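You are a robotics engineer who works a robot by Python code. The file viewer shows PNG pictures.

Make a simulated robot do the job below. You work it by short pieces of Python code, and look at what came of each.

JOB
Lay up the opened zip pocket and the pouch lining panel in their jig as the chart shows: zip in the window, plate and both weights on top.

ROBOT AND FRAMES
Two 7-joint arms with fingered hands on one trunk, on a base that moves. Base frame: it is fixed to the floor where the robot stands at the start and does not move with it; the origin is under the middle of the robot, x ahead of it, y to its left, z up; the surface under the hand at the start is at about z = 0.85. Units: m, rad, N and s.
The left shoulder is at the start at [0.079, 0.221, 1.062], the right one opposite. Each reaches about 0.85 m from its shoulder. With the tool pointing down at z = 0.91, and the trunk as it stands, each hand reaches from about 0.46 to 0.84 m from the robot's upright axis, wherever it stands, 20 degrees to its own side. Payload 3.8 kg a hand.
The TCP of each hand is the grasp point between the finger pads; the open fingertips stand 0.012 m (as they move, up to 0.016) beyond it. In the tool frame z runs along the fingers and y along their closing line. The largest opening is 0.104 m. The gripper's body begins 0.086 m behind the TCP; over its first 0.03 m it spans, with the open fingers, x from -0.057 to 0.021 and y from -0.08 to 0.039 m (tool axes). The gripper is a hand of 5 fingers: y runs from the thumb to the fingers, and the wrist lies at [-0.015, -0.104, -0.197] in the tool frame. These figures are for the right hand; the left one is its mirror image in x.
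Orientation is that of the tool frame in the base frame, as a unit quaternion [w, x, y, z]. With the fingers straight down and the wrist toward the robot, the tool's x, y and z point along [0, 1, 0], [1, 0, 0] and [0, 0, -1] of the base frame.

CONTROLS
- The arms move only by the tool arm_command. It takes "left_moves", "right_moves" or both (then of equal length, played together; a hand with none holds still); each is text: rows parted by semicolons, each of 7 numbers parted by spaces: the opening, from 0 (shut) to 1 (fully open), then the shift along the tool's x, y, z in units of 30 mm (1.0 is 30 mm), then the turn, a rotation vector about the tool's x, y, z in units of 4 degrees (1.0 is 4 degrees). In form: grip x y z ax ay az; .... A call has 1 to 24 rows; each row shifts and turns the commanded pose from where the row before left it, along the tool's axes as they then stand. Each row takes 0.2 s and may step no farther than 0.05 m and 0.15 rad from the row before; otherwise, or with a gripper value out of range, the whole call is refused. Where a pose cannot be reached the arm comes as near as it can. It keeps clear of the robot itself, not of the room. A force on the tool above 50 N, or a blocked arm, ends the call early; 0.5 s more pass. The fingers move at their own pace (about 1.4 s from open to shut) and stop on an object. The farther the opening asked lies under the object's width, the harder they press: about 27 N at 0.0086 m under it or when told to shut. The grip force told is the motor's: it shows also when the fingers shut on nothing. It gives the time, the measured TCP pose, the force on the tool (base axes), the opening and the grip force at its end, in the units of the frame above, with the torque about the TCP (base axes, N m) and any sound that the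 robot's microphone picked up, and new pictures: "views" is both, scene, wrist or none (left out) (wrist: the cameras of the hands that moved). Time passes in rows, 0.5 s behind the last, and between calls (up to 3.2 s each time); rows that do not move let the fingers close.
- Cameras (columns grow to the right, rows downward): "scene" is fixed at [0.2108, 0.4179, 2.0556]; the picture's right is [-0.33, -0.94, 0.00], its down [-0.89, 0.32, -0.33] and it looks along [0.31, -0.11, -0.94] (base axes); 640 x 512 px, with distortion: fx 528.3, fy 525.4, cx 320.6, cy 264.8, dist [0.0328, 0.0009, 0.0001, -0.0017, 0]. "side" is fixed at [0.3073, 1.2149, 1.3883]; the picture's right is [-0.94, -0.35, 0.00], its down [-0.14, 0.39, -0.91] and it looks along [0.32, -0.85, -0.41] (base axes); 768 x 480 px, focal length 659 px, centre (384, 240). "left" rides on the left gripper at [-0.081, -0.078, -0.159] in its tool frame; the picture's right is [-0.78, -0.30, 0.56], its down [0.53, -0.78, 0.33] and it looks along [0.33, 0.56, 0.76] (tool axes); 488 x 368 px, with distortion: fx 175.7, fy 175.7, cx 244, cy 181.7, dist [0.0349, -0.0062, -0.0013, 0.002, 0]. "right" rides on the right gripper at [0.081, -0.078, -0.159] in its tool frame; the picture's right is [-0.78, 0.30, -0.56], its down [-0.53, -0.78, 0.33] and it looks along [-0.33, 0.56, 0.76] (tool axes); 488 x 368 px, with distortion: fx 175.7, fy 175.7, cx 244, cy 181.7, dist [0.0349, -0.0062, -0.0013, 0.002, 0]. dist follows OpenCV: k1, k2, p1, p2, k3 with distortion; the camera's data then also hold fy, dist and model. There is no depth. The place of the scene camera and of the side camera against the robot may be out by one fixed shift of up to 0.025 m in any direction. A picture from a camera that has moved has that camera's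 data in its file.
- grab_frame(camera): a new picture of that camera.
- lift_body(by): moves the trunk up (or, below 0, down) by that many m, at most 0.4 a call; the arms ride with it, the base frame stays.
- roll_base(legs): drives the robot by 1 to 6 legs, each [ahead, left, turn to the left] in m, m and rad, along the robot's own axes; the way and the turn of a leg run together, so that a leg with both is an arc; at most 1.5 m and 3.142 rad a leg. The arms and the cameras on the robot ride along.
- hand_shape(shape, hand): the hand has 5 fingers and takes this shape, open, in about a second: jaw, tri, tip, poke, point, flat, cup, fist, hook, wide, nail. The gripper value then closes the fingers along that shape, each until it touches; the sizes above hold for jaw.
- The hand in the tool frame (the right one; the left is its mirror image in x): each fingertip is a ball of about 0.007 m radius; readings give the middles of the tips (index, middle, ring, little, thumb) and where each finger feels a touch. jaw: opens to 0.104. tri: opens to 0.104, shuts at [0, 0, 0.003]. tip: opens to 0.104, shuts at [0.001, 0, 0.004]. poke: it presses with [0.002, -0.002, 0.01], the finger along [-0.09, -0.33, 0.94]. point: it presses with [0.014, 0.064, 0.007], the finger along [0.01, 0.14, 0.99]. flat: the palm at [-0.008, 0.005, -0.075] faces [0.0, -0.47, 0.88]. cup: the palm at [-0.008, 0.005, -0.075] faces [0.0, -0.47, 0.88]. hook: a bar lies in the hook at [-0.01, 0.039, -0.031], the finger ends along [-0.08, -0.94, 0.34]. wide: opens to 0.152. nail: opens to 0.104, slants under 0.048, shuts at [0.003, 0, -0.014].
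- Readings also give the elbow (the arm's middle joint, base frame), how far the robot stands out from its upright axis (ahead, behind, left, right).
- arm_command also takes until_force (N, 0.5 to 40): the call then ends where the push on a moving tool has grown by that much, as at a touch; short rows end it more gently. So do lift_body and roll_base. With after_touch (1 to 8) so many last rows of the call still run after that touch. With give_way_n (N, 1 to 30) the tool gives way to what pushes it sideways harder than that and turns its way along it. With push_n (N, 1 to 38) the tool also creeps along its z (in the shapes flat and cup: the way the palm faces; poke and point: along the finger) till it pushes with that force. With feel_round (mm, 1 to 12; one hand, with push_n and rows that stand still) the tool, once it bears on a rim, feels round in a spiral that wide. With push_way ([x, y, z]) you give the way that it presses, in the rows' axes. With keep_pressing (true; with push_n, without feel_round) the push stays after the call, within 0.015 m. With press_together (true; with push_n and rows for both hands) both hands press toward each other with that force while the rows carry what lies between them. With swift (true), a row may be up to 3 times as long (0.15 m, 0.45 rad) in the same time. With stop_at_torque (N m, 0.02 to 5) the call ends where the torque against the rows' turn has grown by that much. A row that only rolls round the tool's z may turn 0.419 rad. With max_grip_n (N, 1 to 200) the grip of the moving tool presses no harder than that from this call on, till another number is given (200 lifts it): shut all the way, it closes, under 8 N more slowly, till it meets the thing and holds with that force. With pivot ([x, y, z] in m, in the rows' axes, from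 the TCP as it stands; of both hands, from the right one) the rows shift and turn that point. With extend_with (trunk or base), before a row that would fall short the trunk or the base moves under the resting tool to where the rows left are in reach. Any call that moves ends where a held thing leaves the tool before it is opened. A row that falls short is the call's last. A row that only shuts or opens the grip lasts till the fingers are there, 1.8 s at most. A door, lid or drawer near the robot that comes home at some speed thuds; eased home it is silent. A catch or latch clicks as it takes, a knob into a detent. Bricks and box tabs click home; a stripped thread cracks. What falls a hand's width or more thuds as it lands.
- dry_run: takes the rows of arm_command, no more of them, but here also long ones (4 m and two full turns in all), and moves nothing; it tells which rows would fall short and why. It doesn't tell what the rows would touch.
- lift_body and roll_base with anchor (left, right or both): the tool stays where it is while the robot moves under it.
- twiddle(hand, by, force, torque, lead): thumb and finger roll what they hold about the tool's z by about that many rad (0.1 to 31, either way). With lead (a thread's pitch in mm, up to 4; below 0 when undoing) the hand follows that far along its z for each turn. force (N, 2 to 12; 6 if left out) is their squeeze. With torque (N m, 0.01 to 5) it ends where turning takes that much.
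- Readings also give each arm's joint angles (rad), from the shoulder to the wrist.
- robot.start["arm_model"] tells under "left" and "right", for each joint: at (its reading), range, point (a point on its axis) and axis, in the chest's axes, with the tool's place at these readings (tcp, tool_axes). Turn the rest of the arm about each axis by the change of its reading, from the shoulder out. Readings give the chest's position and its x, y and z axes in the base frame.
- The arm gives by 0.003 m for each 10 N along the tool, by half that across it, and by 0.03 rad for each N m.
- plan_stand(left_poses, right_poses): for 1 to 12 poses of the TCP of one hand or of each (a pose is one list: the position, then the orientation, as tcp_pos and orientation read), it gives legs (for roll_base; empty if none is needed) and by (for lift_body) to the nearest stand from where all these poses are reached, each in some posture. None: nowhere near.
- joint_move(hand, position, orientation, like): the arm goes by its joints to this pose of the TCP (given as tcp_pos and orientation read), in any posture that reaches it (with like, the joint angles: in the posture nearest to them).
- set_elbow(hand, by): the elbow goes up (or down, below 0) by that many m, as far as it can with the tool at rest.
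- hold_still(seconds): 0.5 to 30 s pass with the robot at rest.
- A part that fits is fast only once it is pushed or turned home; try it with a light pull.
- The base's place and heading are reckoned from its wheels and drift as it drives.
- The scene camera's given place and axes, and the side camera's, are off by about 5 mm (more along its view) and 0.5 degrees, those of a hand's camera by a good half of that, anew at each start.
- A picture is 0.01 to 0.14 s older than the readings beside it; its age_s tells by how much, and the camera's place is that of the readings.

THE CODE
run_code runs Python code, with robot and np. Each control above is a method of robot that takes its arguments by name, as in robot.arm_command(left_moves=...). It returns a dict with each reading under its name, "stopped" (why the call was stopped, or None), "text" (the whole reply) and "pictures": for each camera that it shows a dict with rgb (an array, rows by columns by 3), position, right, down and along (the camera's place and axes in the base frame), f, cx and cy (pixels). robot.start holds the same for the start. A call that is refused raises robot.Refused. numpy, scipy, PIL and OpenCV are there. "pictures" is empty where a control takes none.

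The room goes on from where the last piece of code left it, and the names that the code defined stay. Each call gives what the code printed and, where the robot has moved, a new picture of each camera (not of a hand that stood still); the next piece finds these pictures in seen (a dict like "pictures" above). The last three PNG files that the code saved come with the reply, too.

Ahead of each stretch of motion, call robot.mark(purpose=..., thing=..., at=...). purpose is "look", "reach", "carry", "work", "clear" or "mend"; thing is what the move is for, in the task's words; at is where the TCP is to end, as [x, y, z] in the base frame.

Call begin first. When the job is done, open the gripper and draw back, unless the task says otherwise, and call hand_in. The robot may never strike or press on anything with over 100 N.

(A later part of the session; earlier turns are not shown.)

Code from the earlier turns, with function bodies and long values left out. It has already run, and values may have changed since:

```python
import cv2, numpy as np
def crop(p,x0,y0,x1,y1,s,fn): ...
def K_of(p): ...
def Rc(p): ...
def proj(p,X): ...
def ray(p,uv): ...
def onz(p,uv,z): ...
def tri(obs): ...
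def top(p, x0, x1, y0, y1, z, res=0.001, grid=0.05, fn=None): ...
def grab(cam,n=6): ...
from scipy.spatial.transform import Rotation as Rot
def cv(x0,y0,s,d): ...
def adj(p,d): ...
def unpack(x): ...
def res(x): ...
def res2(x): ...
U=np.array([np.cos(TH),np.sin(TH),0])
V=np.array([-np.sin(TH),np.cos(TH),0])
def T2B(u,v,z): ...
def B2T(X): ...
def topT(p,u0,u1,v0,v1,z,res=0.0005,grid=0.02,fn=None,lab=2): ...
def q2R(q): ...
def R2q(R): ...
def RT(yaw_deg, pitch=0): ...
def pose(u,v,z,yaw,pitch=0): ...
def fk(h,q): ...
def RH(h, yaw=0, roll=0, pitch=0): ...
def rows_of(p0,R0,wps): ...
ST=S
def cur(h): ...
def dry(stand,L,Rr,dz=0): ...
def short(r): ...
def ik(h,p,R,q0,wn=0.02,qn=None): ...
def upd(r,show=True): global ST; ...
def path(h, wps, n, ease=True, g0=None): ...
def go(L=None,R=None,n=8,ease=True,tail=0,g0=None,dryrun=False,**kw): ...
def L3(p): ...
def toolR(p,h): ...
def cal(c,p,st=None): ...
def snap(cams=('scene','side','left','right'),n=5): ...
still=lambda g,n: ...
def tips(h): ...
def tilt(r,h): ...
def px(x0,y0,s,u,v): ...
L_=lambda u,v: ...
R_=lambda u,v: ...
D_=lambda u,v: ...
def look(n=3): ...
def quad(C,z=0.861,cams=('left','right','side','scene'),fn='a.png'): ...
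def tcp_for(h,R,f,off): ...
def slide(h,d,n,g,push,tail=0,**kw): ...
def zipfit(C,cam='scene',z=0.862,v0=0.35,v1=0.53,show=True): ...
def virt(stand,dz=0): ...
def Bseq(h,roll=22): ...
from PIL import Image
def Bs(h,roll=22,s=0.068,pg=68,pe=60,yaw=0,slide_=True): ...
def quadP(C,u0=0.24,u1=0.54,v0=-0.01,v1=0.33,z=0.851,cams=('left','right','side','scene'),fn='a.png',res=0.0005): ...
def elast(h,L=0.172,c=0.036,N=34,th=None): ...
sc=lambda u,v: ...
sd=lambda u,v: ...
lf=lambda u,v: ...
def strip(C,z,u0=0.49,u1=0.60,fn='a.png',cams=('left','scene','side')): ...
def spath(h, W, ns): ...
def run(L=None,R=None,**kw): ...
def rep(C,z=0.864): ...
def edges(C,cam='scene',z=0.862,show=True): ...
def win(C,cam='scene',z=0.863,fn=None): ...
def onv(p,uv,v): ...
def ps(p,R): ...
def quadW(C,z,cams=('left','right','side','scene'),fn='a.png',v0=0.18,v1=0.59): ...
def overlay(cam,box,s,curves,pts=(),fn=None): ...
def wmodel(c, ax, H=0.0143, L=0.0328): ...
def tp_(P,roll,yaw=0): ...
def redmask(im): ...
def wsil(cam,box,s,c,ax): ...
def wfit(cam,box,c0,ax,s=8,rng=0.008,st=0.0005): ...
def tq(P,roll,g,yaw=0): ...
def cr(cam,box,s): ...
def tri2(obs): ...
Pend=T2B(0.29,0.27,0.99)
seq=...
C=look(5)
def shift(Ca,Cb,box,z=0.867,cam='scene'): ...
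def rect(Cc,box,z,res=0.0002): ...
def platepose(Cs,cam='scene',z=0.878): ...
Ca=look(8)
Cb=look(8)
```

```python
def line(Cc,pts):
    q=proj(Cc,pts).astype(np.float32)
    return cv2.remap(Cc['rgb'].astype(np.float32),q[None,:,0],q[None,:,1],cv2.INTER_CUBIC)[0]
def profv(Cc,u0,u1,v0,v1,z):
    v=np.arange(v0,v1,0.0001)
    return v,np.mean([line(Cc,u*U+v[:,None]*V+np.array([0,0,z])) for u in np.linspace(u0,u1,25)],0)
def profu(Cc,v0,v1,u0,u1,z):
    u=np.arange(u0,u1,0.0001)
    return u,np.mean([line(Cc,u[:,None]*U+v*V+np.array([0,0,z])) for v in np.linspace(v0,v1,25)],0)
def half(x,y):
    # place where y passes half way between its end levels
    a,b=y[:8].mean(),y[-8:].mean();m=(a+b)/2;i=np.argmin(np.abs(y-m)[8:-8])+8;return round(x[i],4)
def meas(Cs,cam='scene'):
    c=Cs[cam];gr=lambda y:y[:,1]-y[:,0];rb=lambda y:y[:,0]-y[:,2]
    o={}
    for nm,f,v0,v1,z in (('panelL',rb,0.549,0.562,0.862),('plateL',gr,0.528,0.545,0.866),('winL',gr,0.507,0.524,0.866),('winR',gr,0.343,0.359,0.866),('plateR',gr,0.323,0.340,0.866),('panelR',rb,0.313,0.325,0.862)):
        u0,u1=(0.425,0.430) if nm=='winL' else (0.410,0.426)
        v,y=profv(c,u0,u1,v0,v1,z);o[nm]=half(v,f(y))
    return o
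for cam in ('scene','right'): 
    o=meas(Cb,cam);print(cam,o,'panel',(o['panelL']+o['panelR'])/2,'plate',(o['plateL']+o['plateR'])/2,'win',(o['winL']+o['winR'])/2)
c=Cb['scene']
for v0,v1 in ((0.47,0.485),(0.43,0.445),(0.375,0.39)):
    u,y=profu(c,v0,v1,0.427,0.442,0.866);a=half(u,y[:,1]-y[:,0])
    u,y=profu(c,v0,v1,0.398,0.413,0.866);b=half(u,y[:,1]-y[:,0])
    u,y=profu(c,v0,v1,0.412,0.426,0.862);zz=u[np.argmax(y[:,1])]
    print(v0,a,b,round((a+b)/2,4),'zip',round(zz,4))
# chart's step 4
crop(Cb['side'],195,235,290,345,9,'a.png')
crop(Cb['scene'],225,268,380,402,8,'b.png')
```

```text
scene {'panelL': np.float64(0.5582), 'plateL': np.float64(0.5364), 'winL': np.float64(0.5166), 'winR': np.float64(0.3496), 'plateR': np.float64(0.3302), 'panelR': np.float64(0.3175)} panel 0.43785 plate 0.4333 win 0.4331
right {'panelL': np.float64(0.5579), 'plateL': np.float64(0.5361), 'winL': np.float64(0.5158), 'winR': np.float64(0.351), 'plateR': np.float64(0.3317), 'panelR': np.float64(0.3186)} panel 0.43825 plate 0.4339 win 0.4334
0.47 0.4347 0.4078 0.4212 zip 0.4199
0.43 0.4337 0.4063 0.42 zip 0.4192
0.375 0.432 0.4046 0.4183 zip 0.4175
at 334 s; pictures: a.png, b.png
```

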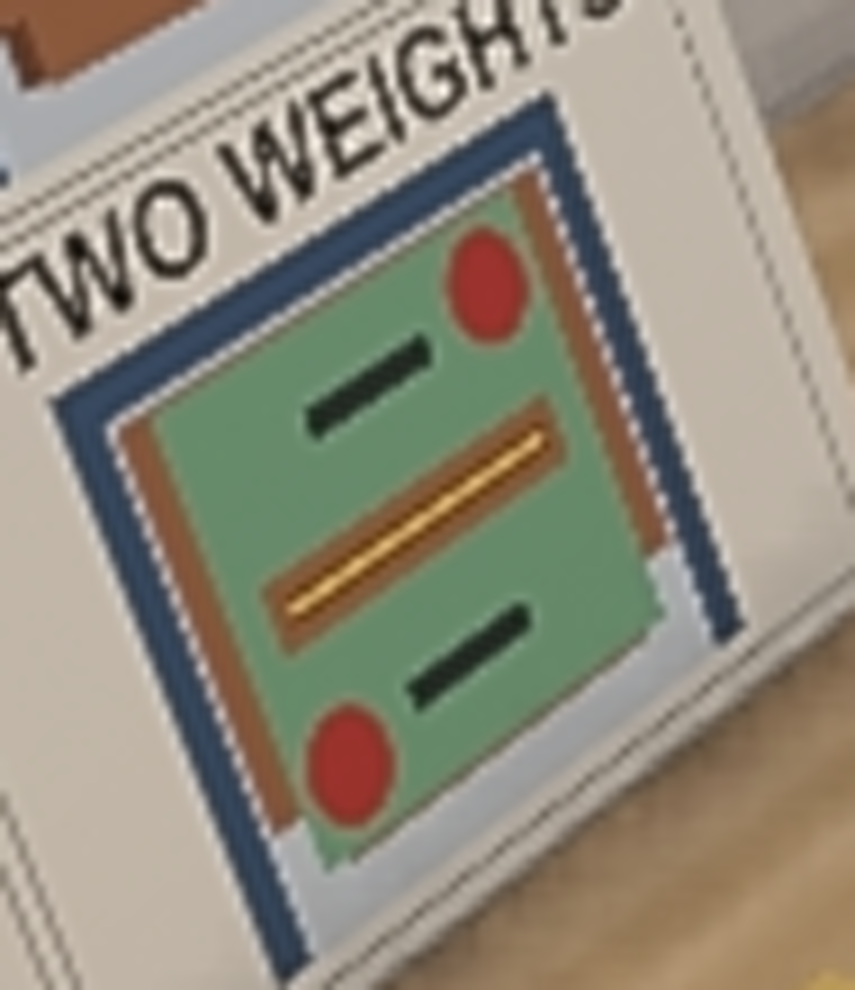

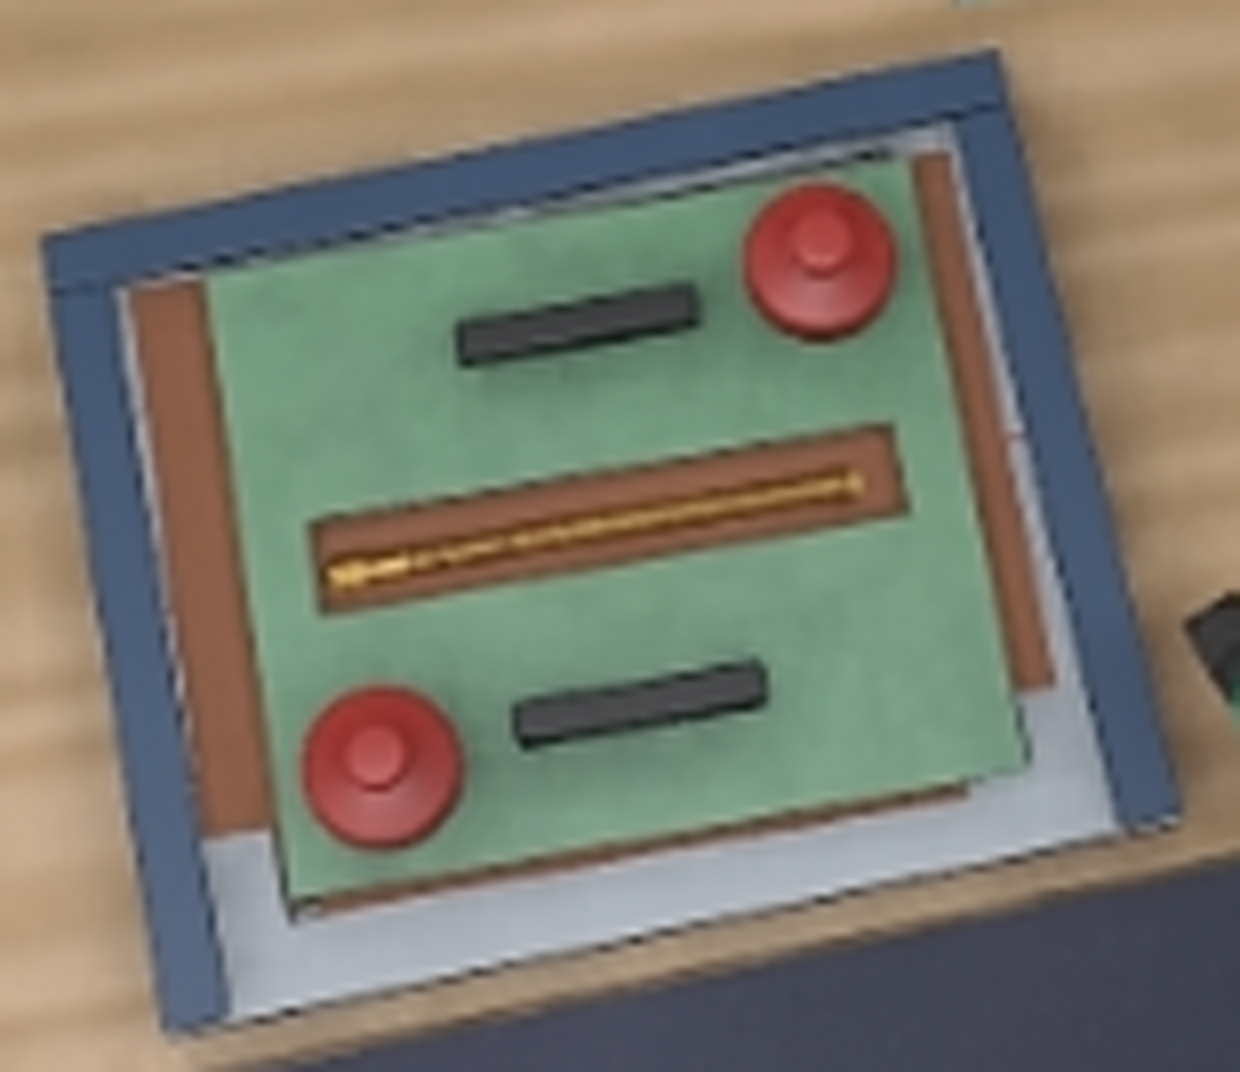

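```python
for h in ('left','right'):
    p,R=cur(h); print(h,np.round(B2T(p),3), np.round(Rot.from_matrix(RH(h).T@R).as_rotvec(degrees=True),1))
for h,P,yaw in (('left',(0.474,0.428),1.75),('left',(0.363,0.42),1.75),('right',(0.474,0.446),-1.75),('right',(0.363,0.44),-1.75)):
    for roll in (0,):
        Rg=RH(h,yaw,roll,0)
        s=spath(h,[(T2B(*P,0.93),Rg,0.32),(T2B(*P,0.881),Rg,0.32),(T2B(P[0],P[1]+0.006,0.881),Rg,0.32)],[14,4,1])
        print(h,P,short(robot.dry_run(**{h+'_moves':rows_of(*cur(h),s)})))
# bar height from three cameras: far bar's top face
Image.fromarray(np.vstack([np.hstack([topT(Cb[c],0.45,0.50,0.38,0.49,z,res=0.0002,grid=0.005,lab=4) for c in ('left','right','scene')]) for z in (0.878,0.881,0.884)])).save('a.png')
```

```text
left [0.361 0.729 0.986] [-10.8  -7.   20.5]
right [0.293 0.27  0.988] [ -1.1  -5.1 -25.1]
left (0.474, 0.428) ['every row is in reach']
left (0.363, 0.42) ['every row is in reach']
right (0.474, 0.446) ['every row is in reach']
right (0.363, 0.44) ['every row is in reach']
at 334 s; pictures: scene, side, a.png
```

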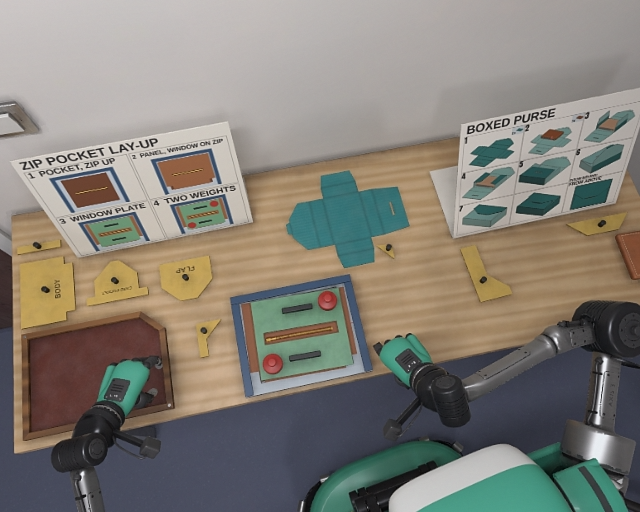

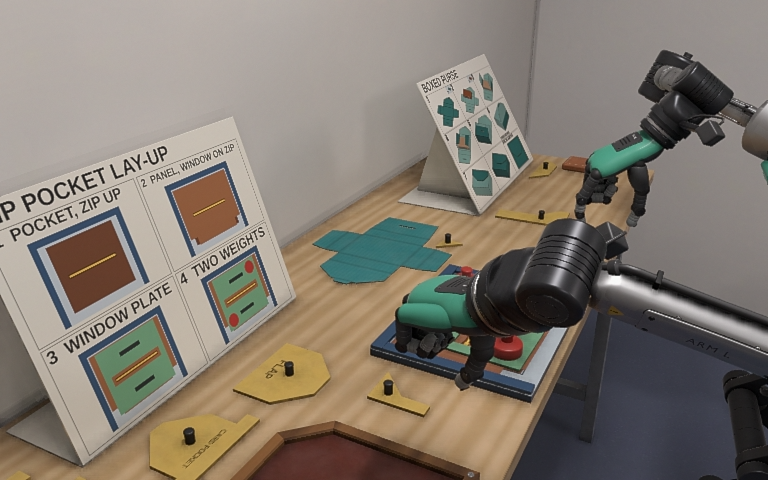

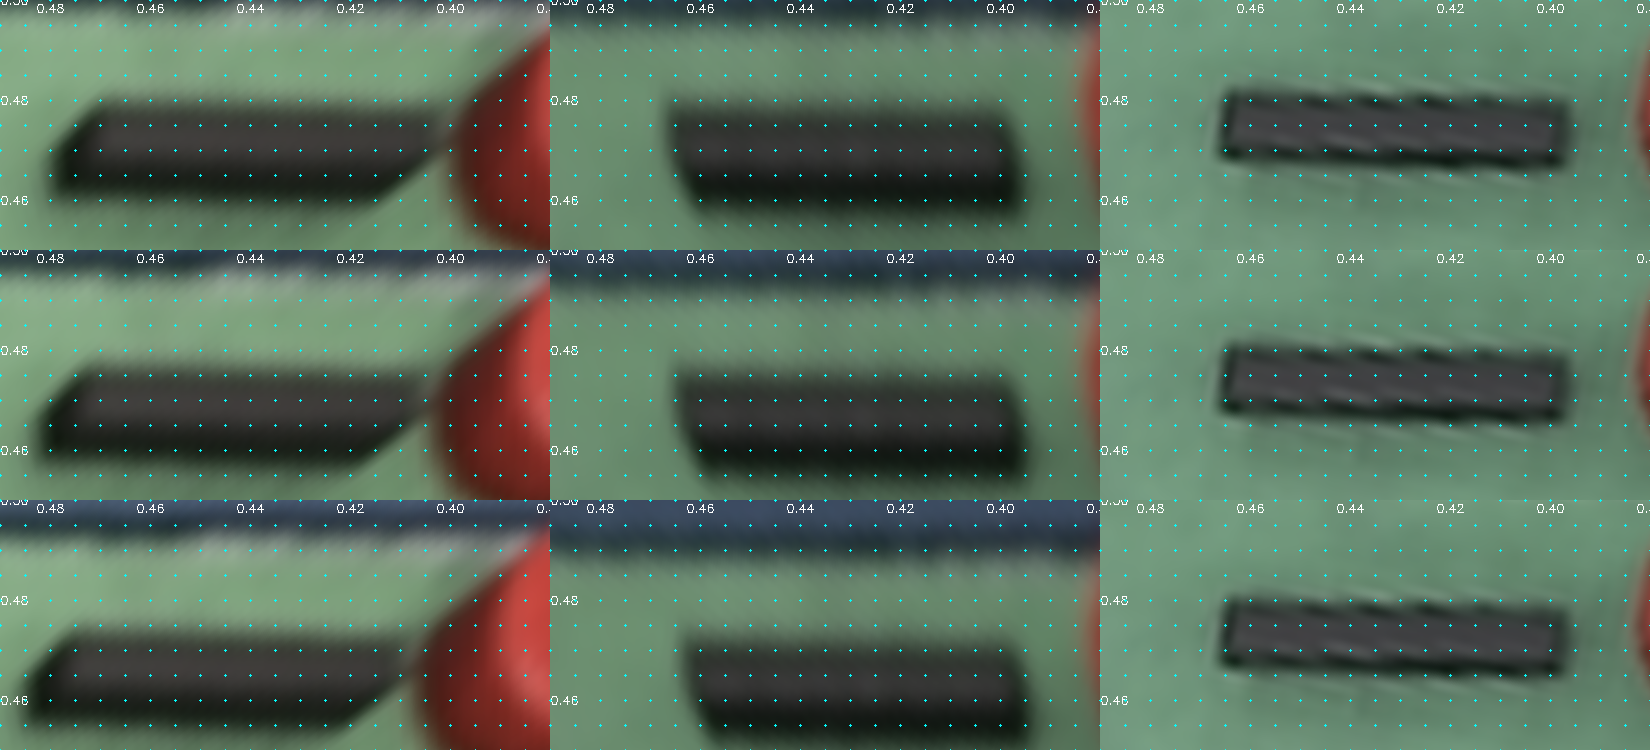

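```python
Rg=RH('right',-1.75,0,0)
Pg=T2B(0.4735,0.447,0.878)
robot.mark(purpose="mend",thing="window plate",at=list(map(float,Pg)))
upd(robot.hand_shape(shape='jaw',hand='right'))
s=path('right',[(T2B(0.43,0.405,0.965),RH('right',5,-1,0),0.36),(T2B(0.470,0.444,0.925),Rg,0.30),(Pg+np.array([0,0,0.022]),Rg,0.30)],16,g0=1.0)
r=run(R=s,until_force=None) if False else run(R=s)
print(tips('right'))
C=look(4)
p,R=cur('right');tp=p+np.array(ST['right_fingertips'])@R.T
print(np.round(B2T(p),4))
foot=tp.copy();foot[:,2]=0.877
ims=[]
for cam in ('right','left','side'):
    q=proj(C[cam],T2B(0.474,0.44,0.88)[None])[0].astype(int);box=(q[0]-45,q[1]-45,q[0]+45,q[1]+45)
    a=np.radians(-1.75);e=np.cos(a)*V-np.sin(a)*U;n=np.cos(a)*U+np.sin(a)*V;c0=T2B(0.4742,0.431,0.877)
    cs=[c0+sx_*0.035*e+sy*0.006*n for sx_,sy in ((1,1),(1,-1),(-1,-1),(-1,1),(1,1))]
    cu=np.vstack([np.linspace(cs[i],cs[i+1],12) for i in range(4)])
    ims.append(overlay(C[cam],box,7,[cu],pts=list(tp)))
Image.fromarray(np.hstack(ims)).save('a.png')
print(meas(C))
```

```text
stopped: None t 334.7
  left T [0.3615 0.7294 0.986 ] F [-0.4, 0.3, -0.7] w 0.0373 g 0.0 q [0.974, 1.623, -0.51, 1.653, 2.079, -1.051, -0.482]
  right T [0.2929 0.27   0.9881] F [-0.1, -0.5, -0.7] w 0.0993 g 0.0 q [2.077, 0.634, -1.365, 2.313, -1.817, 1.644, -1.81]
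stopped: None t 338.6
  left T [0.3616 0.7296 0.9859] F [-0.1, 0.0, 0.4] w 0.0373 g 0.1 q [0.976, 1.623, -0.51, 1.653, 2.079, -1.051, -0.482]
  right T [0.4723 0.4485 0.9031] F [0.0, -1.0, 0.3] w 0.0304 g 0.1 q [1.934, -0.093, -1.621, 1.166, -2.079, 1.475, -1.679]
[[0.4955 0.4535 0.8994]
 [0.4953 0.4368 0.8987]
 [0.4948 0.4204 0.9031]
 [0.4971 0.405  0.9149]
 [0.4495 0.4489 0.9   ]]
[0.4723 0.4485 0.9031]
{'panelL': np.float64(0.5578), 'plateL': np.float64(0.5364), 'winL': np.float64(0.5163), 'winR': np.float64(0.3497), 'plateR': np.float64(0.3291), 'panelR': np.float64(0.3167)}
at 339 s; pictures: scene, right, side, a.png
```

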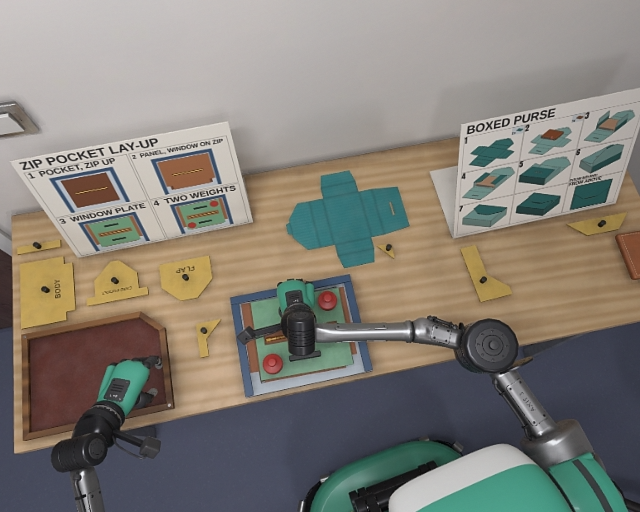

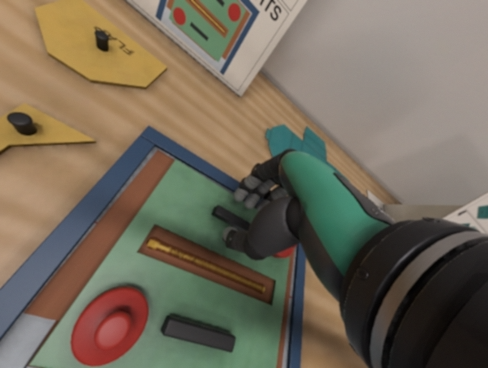

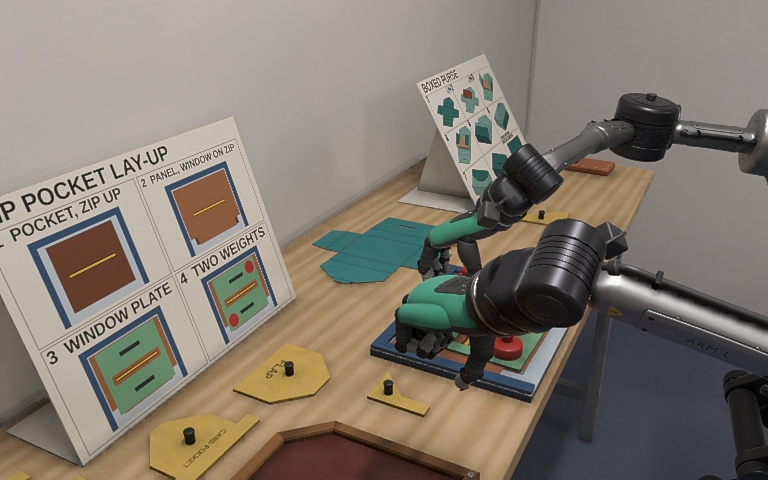

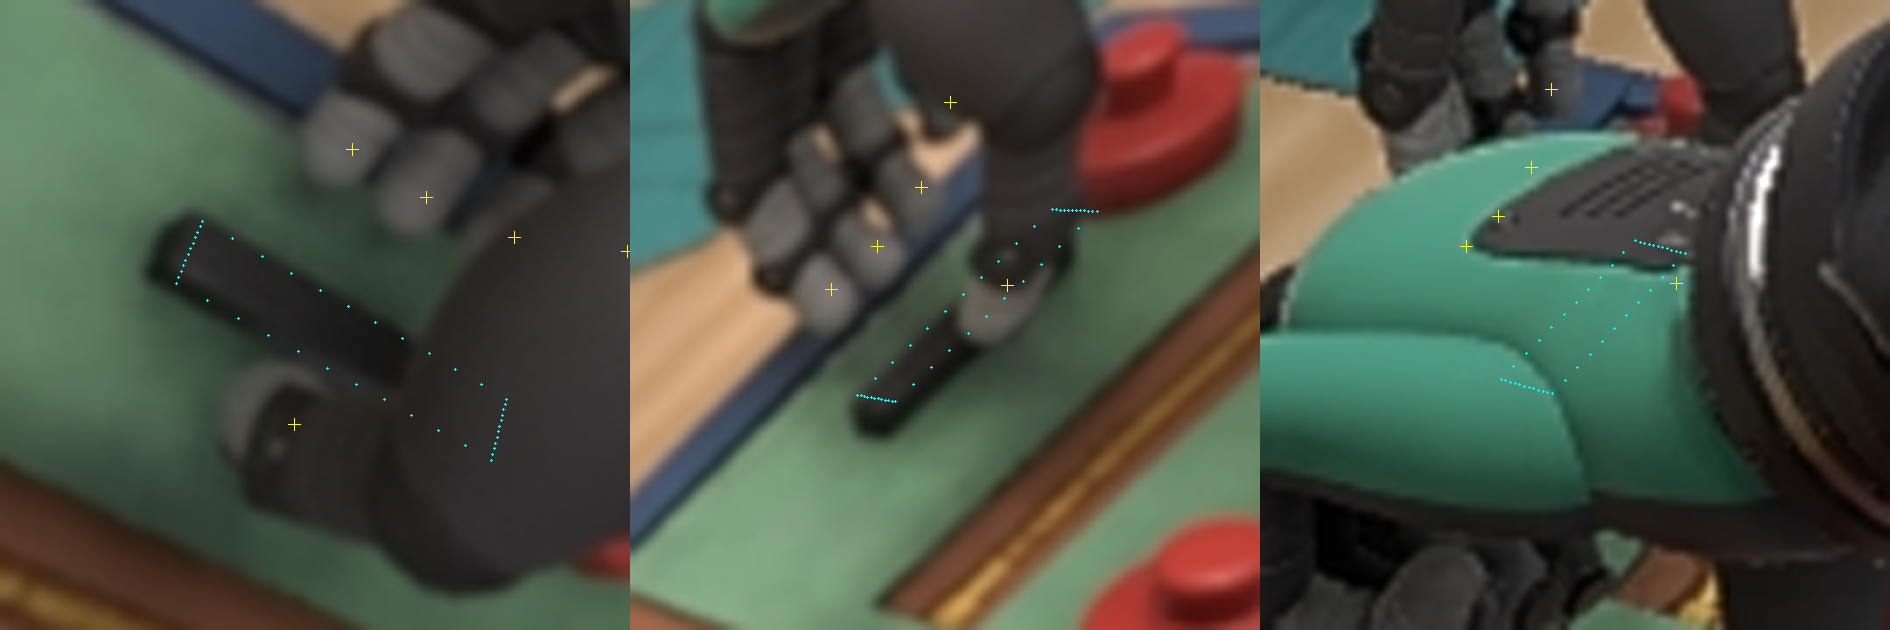

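```python
Pg=T2B(0.4745,0.4475,0.8785)
s=spath('right',[(Pg+np.array([0,0,0.012]),Rg,0.30),(Pg,Rg,0.26)],[3,4])
r=run(R=s,until_force=3)
print(tips('right'),ST.get('right_touch'))
C=look(4)
p,R=cur('right');tp=p+np.array(ST['right_fingertips'])@R.T
def barview(C,dv=0):
    p,R=cur('right');tp=p+np.array(ST['right_fingertips'])@R.T
    ims=[]
    for cam in ('right','left'):
        q=proj(C[cam],T2B(0.474,0.44,0.88)[None])[0].astype(int);box=(q[0]-45,q[1]-45,q[0]+45,q[1]+45)
        a=np.radians(-1.75);e=np.cos(a)*V-np.sin(a)*U;n=np.cos(a)*U+np.sin(a)*V;c0=T2B(0.4742,0.431+dv,0.877)
        cs=[c0+sx_*0.035*e+sy*0.006*n for sx_,sy in ((1,1),(1,-1),(-1,-1),(-1,1),(1,1))]
        cu=np.vstack([np.linspace(cs[i],cs[i+1],12) for i in range(4)])
        ims.append(overlay(C[cam],box,8,[cu],pts=list(tp)))
    Image.fromarray(np.hstack(ims)).save('a.png')
barview(C)
print(meas(C)); print(meas(C,'right'))
```

```text
stopped: None t 340.3
  left T [0.3615 0.7294 0.986 ] F [0.3, 0.2, 0.2] w 0.0373 g 0.2 q [0.974, 1.623, -0.51, 1.653, 2.079, -1.051, -0.482]
  right T [0.4735 0.4456 0.8804] F [0.5, 0.4, 1.9] w 0.0271 g 0.1 q [1.901, -0.082, -1.649, 1.18, -2.103, 1.44, -1.662]
[[0.4955 0.4512 0.8765]
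 [0.4943 0.4347 0.8759]
 [0.4937 0.4169 0.8804]
 [0.4966 0.4018 0.8924]
 [0.4516 0.4455 0.8775]] [None, None, None, None, [0.0039, -0.0253, 0.0125]]
{'panelL': np.float64(0.5578), 'plateL': np.float64(0.5362), 'winL': np.float64(0.5174), 'winR': np.float64(0.3489), 'plateR': np.float64(0.3296), 'panelR': np.float64(0.317)}
{'panelL': np.float64(0.5602), 'plateL': np.float64(0.5388), 'winL': np.float64(0.5194), 'winR': np.float64(0.355), 'plateR': np.float64(0.3355), 'panelR': np.float64(0.3205)}
at 340 s; pictures: scene, right, side, a.png
```

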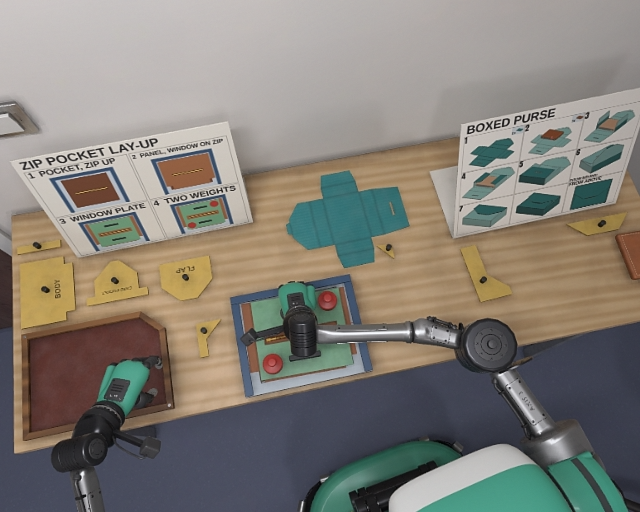

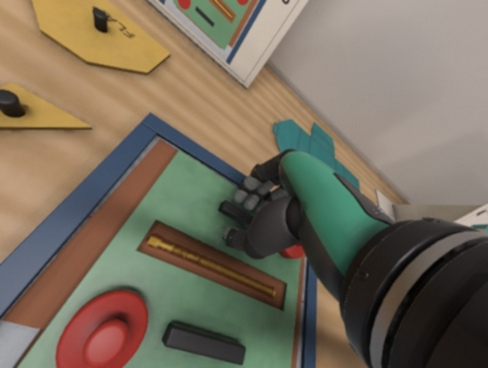

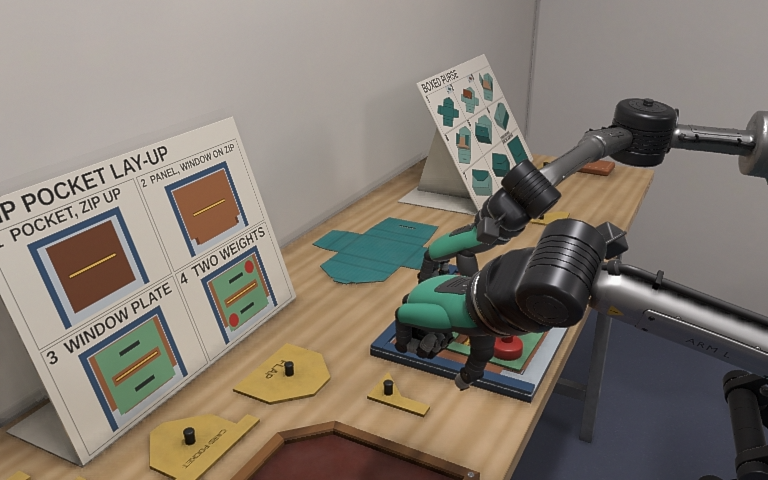

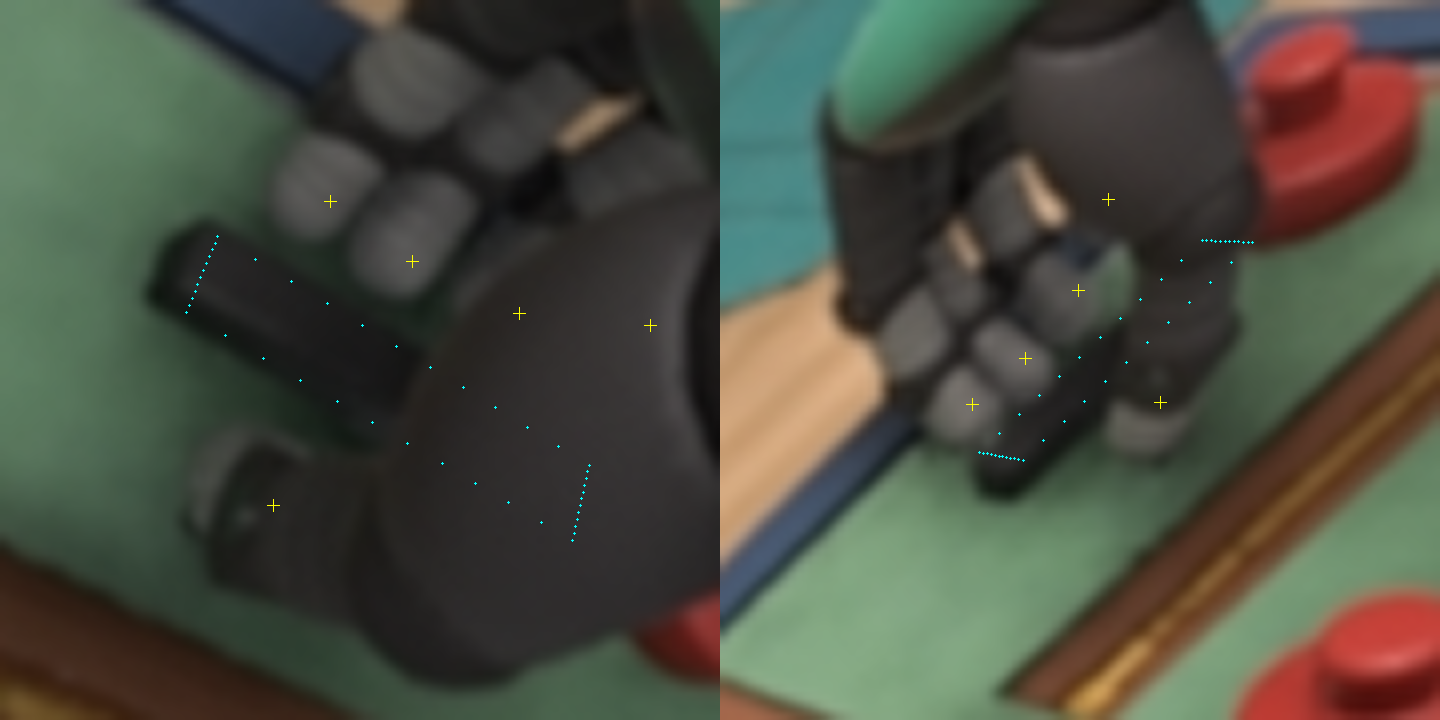

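```python
p,R=cur('right')
p1=p+np.array([0,0,0.0008])
r=run(R=[(p1,R,0.22),(p1,R,0.0),(p1,R,0.0)],max_grip_n=18)
print(tips('right'),ST.get('right_touch'))
C=look(5)
def rep2(C):
    for cam in ('scene','right'):
        o=meas(C,cam);print(cam,{k:float(v) for k,v in o.items()},'strips L %.4f R %.4f'%(o['panelL']-o['plateL'],o['plateR']-o['panelR']))
    c=C['right']
    for v0,v1 in ((0.47,0.485),(0.43,0.445),(0.375,0.39)):
        u,y=profu(c,v0,v1,0.425,0.442,0.868);a=half(u,y[:,1]-y[:,0])
        u,y=profu(c,v0,v1,0.398,0.413,0.868);b=half(u,y[:,1]-y[:,0])
        u,y=profu(c,v0,v1,0.412,0.426,0.862);zz=u[np.argmax(y[:,1])]
        print(v0,a,b,round((a+b)/2,4),'zip',round(zz,4))
rep2(C)
quad(C,0.866,cams=('right','scene'))
```

```text
stopped: None t 341.6
  left T [0.3616 0.7293 0.986 ] F [-0.1, -0.4, 0.3] w 0.0373 g 0.2 q [0.976, 1.623, -0.51, 1.653, 2.079, -1.051, -0.482]
  right T [0.4743 0.447  0.878 ] F [-0.6, 0.0, -0.2] w 0.0165 g 18.4 q [1.901, -0.08, -1.651, 1.182, -2.103, 1.44, -1.663]
[[0.4876 0.4527 0.8744]
 [0.4878 0.4353 0.875 ]
 [0.4887 0.4197 0.8776]
 [0.4867 0.4052 0.8905]
 [0.4671 0.4479 0.8768]] [[0.0054, 0.0089, 0.003], [-0.0106, 0.0095, 0.003], [-0.0273, 0.009, -0.0001], None, [0.0006, -0.0017, 0.0011]]
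scene {'panelL': 0.5579, 'plateL': 0.5353, 'winL': 0.5171, 'winR': 0.3485, 'plateR': 0.3291, 'panelR': 0.3169} strips L 0.0226 R 0.0122
right {'panelL': 0.5607, 'plateL': 0.5389, 'winL': 0.5196, 'winR': 0.3544, 'plateR': 0.3346, 'panelR': 0.3204} strips L 0.0218 R 0.0142
0.47 0.4369 0.4104 0.4236 zip 0.4217
0.43 0.4361 0.4097 0.4229 zip 0.4214
0.375 0.4356 0.409 0.4223 zip 0.4203
at 342 s; pictures: scene, right, side, a.png
```

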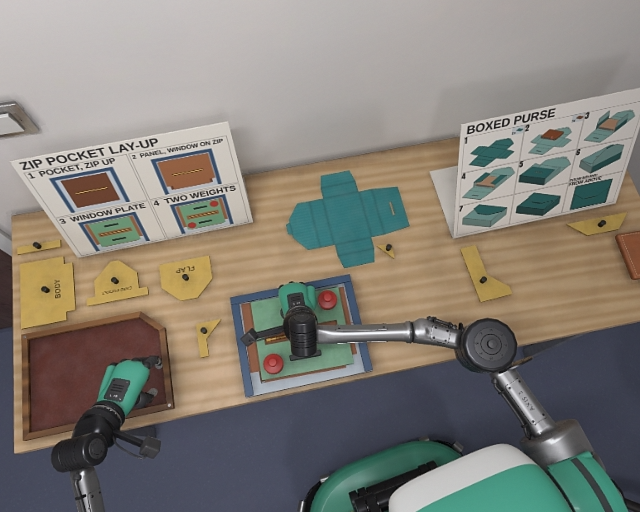

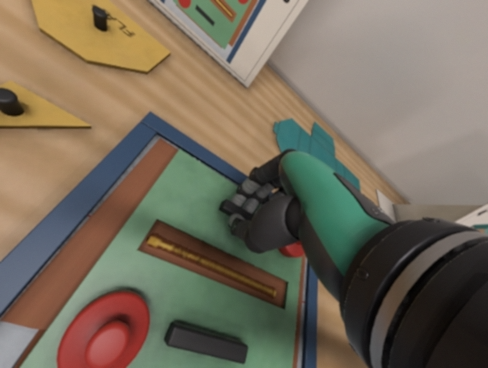

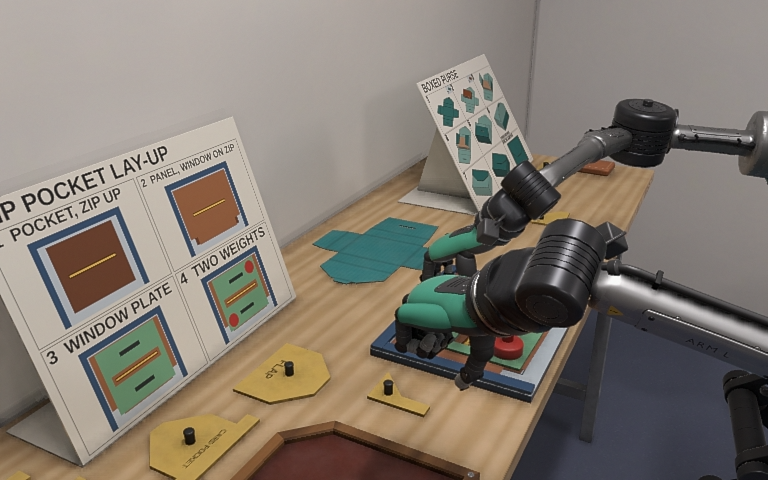

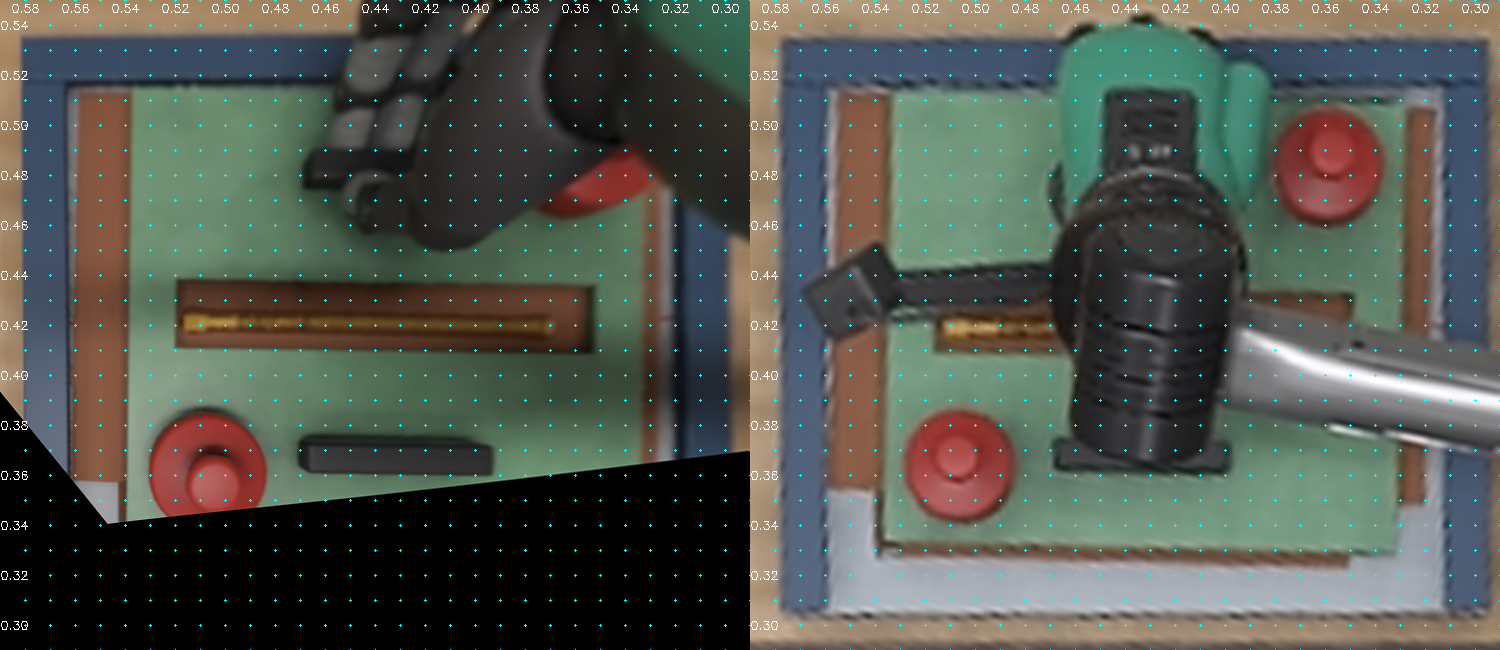

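```python
p,R=cur('right')
p1=p+T2B(-0.0018,0.0050,0.0004)
robot.mark(purpose="mend",thing="window plate",at=list(map(float,p1)))
r=run(R=spath('right',[(p1,R,0.0)],[5]),until_force=12)
print(tips('right'),ST.get('right_touch'))
C=look(5)
rep2(C)
quad(C,0.866,cams=('right','scene'))
```

```text
stopped: None t 342.9
  left T [0.3616 0.7291 0.9861] F [0.0, -0.2, 0.3] w 0.0373 g 0.2 q [0.974, 1.623, -0.51, 1.653, 2.079, -1.051, -0.482]
  right T [0.4712 0.4509 0.8789] F [0.9, -2.1, 0.4] w 0.0154 g 18.3 q [1.901, -0.098, -1.651, 1.166, -2.101, 1.44, -1.662]
[[0.4848 0.4553 0.8763]
 [0.4848 0.4392 0.8759]
 [0.4844 0.424  0.879 ]
 [0.4816 0.407  0.89  ]
 [0.4633 0.4512 0.8781]] [[0.0053, 0.0097, 0.0029], [-0.0111, 0.0096, 0.0034], [-0.0267, 0.0094, 0.0001], None, [0.0001, -0.0034, 0.0012]]
scene {'panelL': 0.5567, 'plateL': 0.5387, 'winL': 0.5203, 'winR': 0.3518, 'plateR': 0.3325, 'panelR': 0.3175} strips L 0.0180 R 0.0150
right {'panelL': 0.5608, 'plateL': 0.5422, 'winL': 0.5225, 'winR': 0.3565, 'plateR': 0.3377, 'panelR': 0.3205} strips L 0.0186 R 0.0172
0.47 0.4344 0.4078 0.4211 zip 0.4211
0.43 0.4339 0.4075 0.4207 zip 0.4209
0.375 0.4338 0.4074 0.4206 zip 0.42
at 343 s; pictures: scene, right, side, a.png
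```

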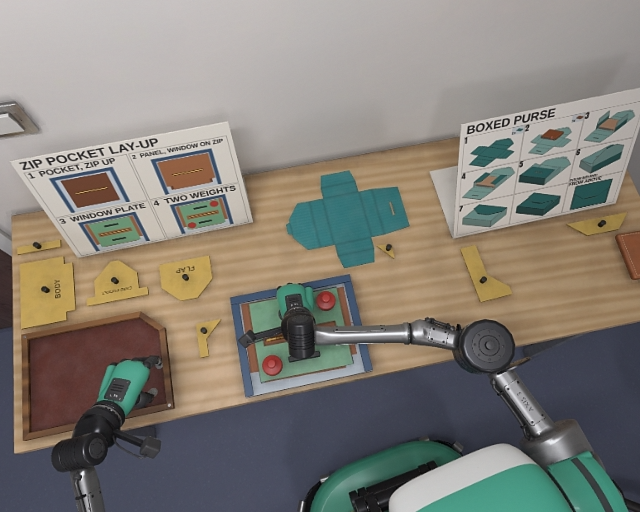

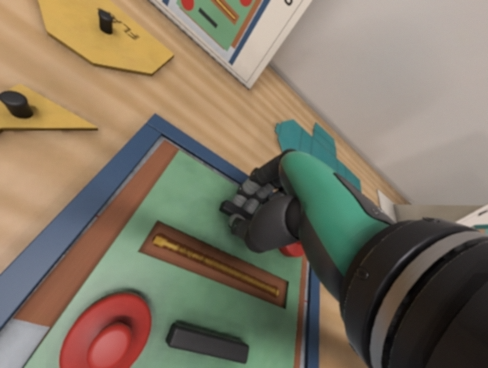

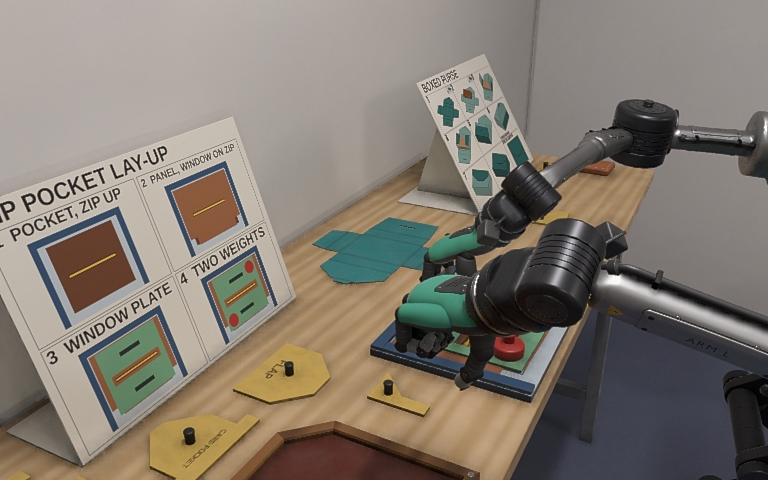

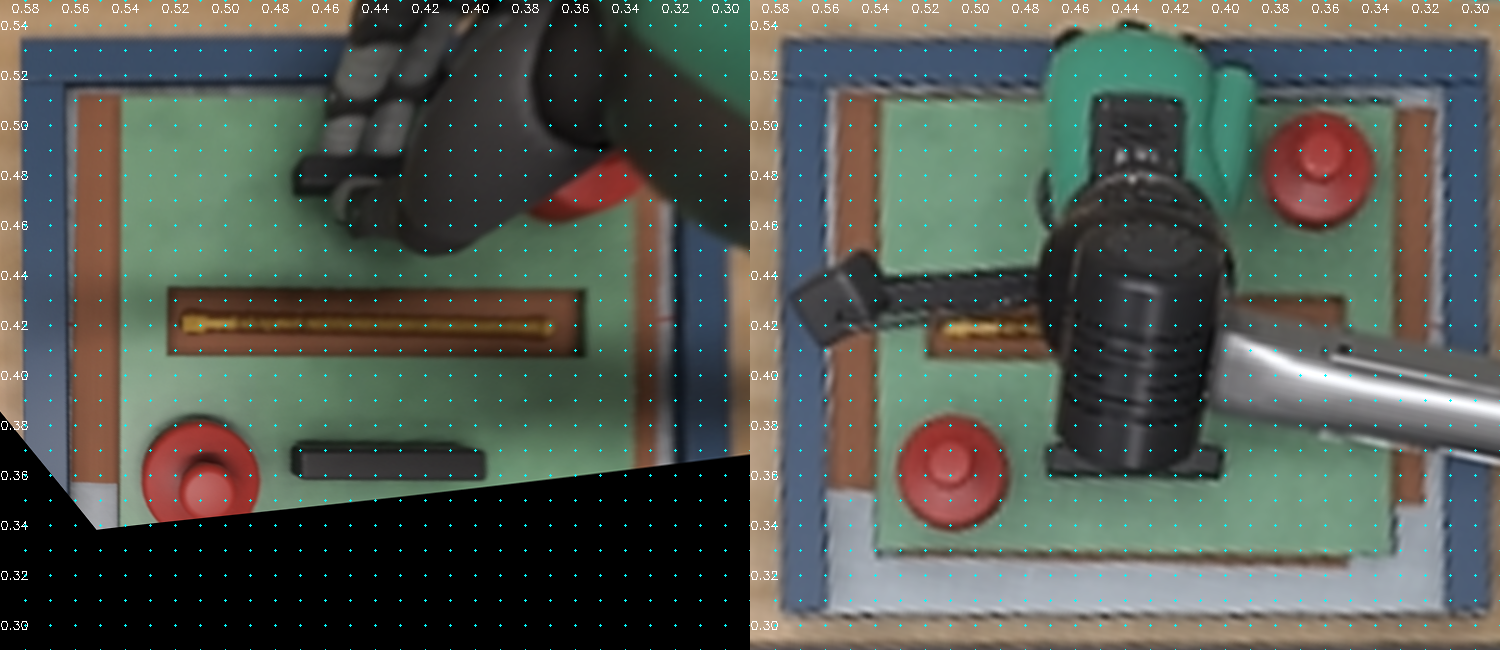

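```python
p,R=cur('right')
p1=p+T2B(0.0002,0.0019,0.0)
R1=Rot.from_rotvec([0,0,np.radians(-0.4)]).as_matrix()@R
robot.mark(purpose="mend",thing="window plate",at=list(map(float,p1)))
r=run(R=spath('right',[(p1,R1,0.0)],[3]),until_force=12)
C=look(5)
rep2(C)
quad(C,0.866,cams=('right','scene'))
```

```text
stopped: None t 343.7
  left T [0.3617 0.7293 0.9859] F [0.1, -0.2, -0.8] w 0.0373 g 0.2 q [0.976, 1.623, -0.51, 1.653, 2.079, -1.051, -0.482]
  right T [0.4703 0.452  0.8788] F [-0.1, -1.2, 0.0] w 0.0148 g 18.2 q [1.901, -0.105, -1.651, 1.157, -2.101, 1.443, -1.66]
scene {'panelL': 0.5569, 'plateL': 0.54, 'winL': 0.5206, 'winR': 0.3528, 'plateR': 0.3338, 'panelR': 0.3175} strips L 0.0169 R 0.0163
right {'panelL': 0.5605, 'plateL': 0.543, 'winL': 0.5228, 'winR': 0.3565, 'plateR': 0.3373, 'panelR': 0.3197} strips L 0.0175 R 0.0176
0.47 0.4342 0.4073 0.4208 zip 0.4211
0.43 0.4339 0.4072 0.4206 zip 0.421
0.375 0.434 0.4072 0.4206 zip 0.4202
at 344 s; pictures: scene, side, a.png
```

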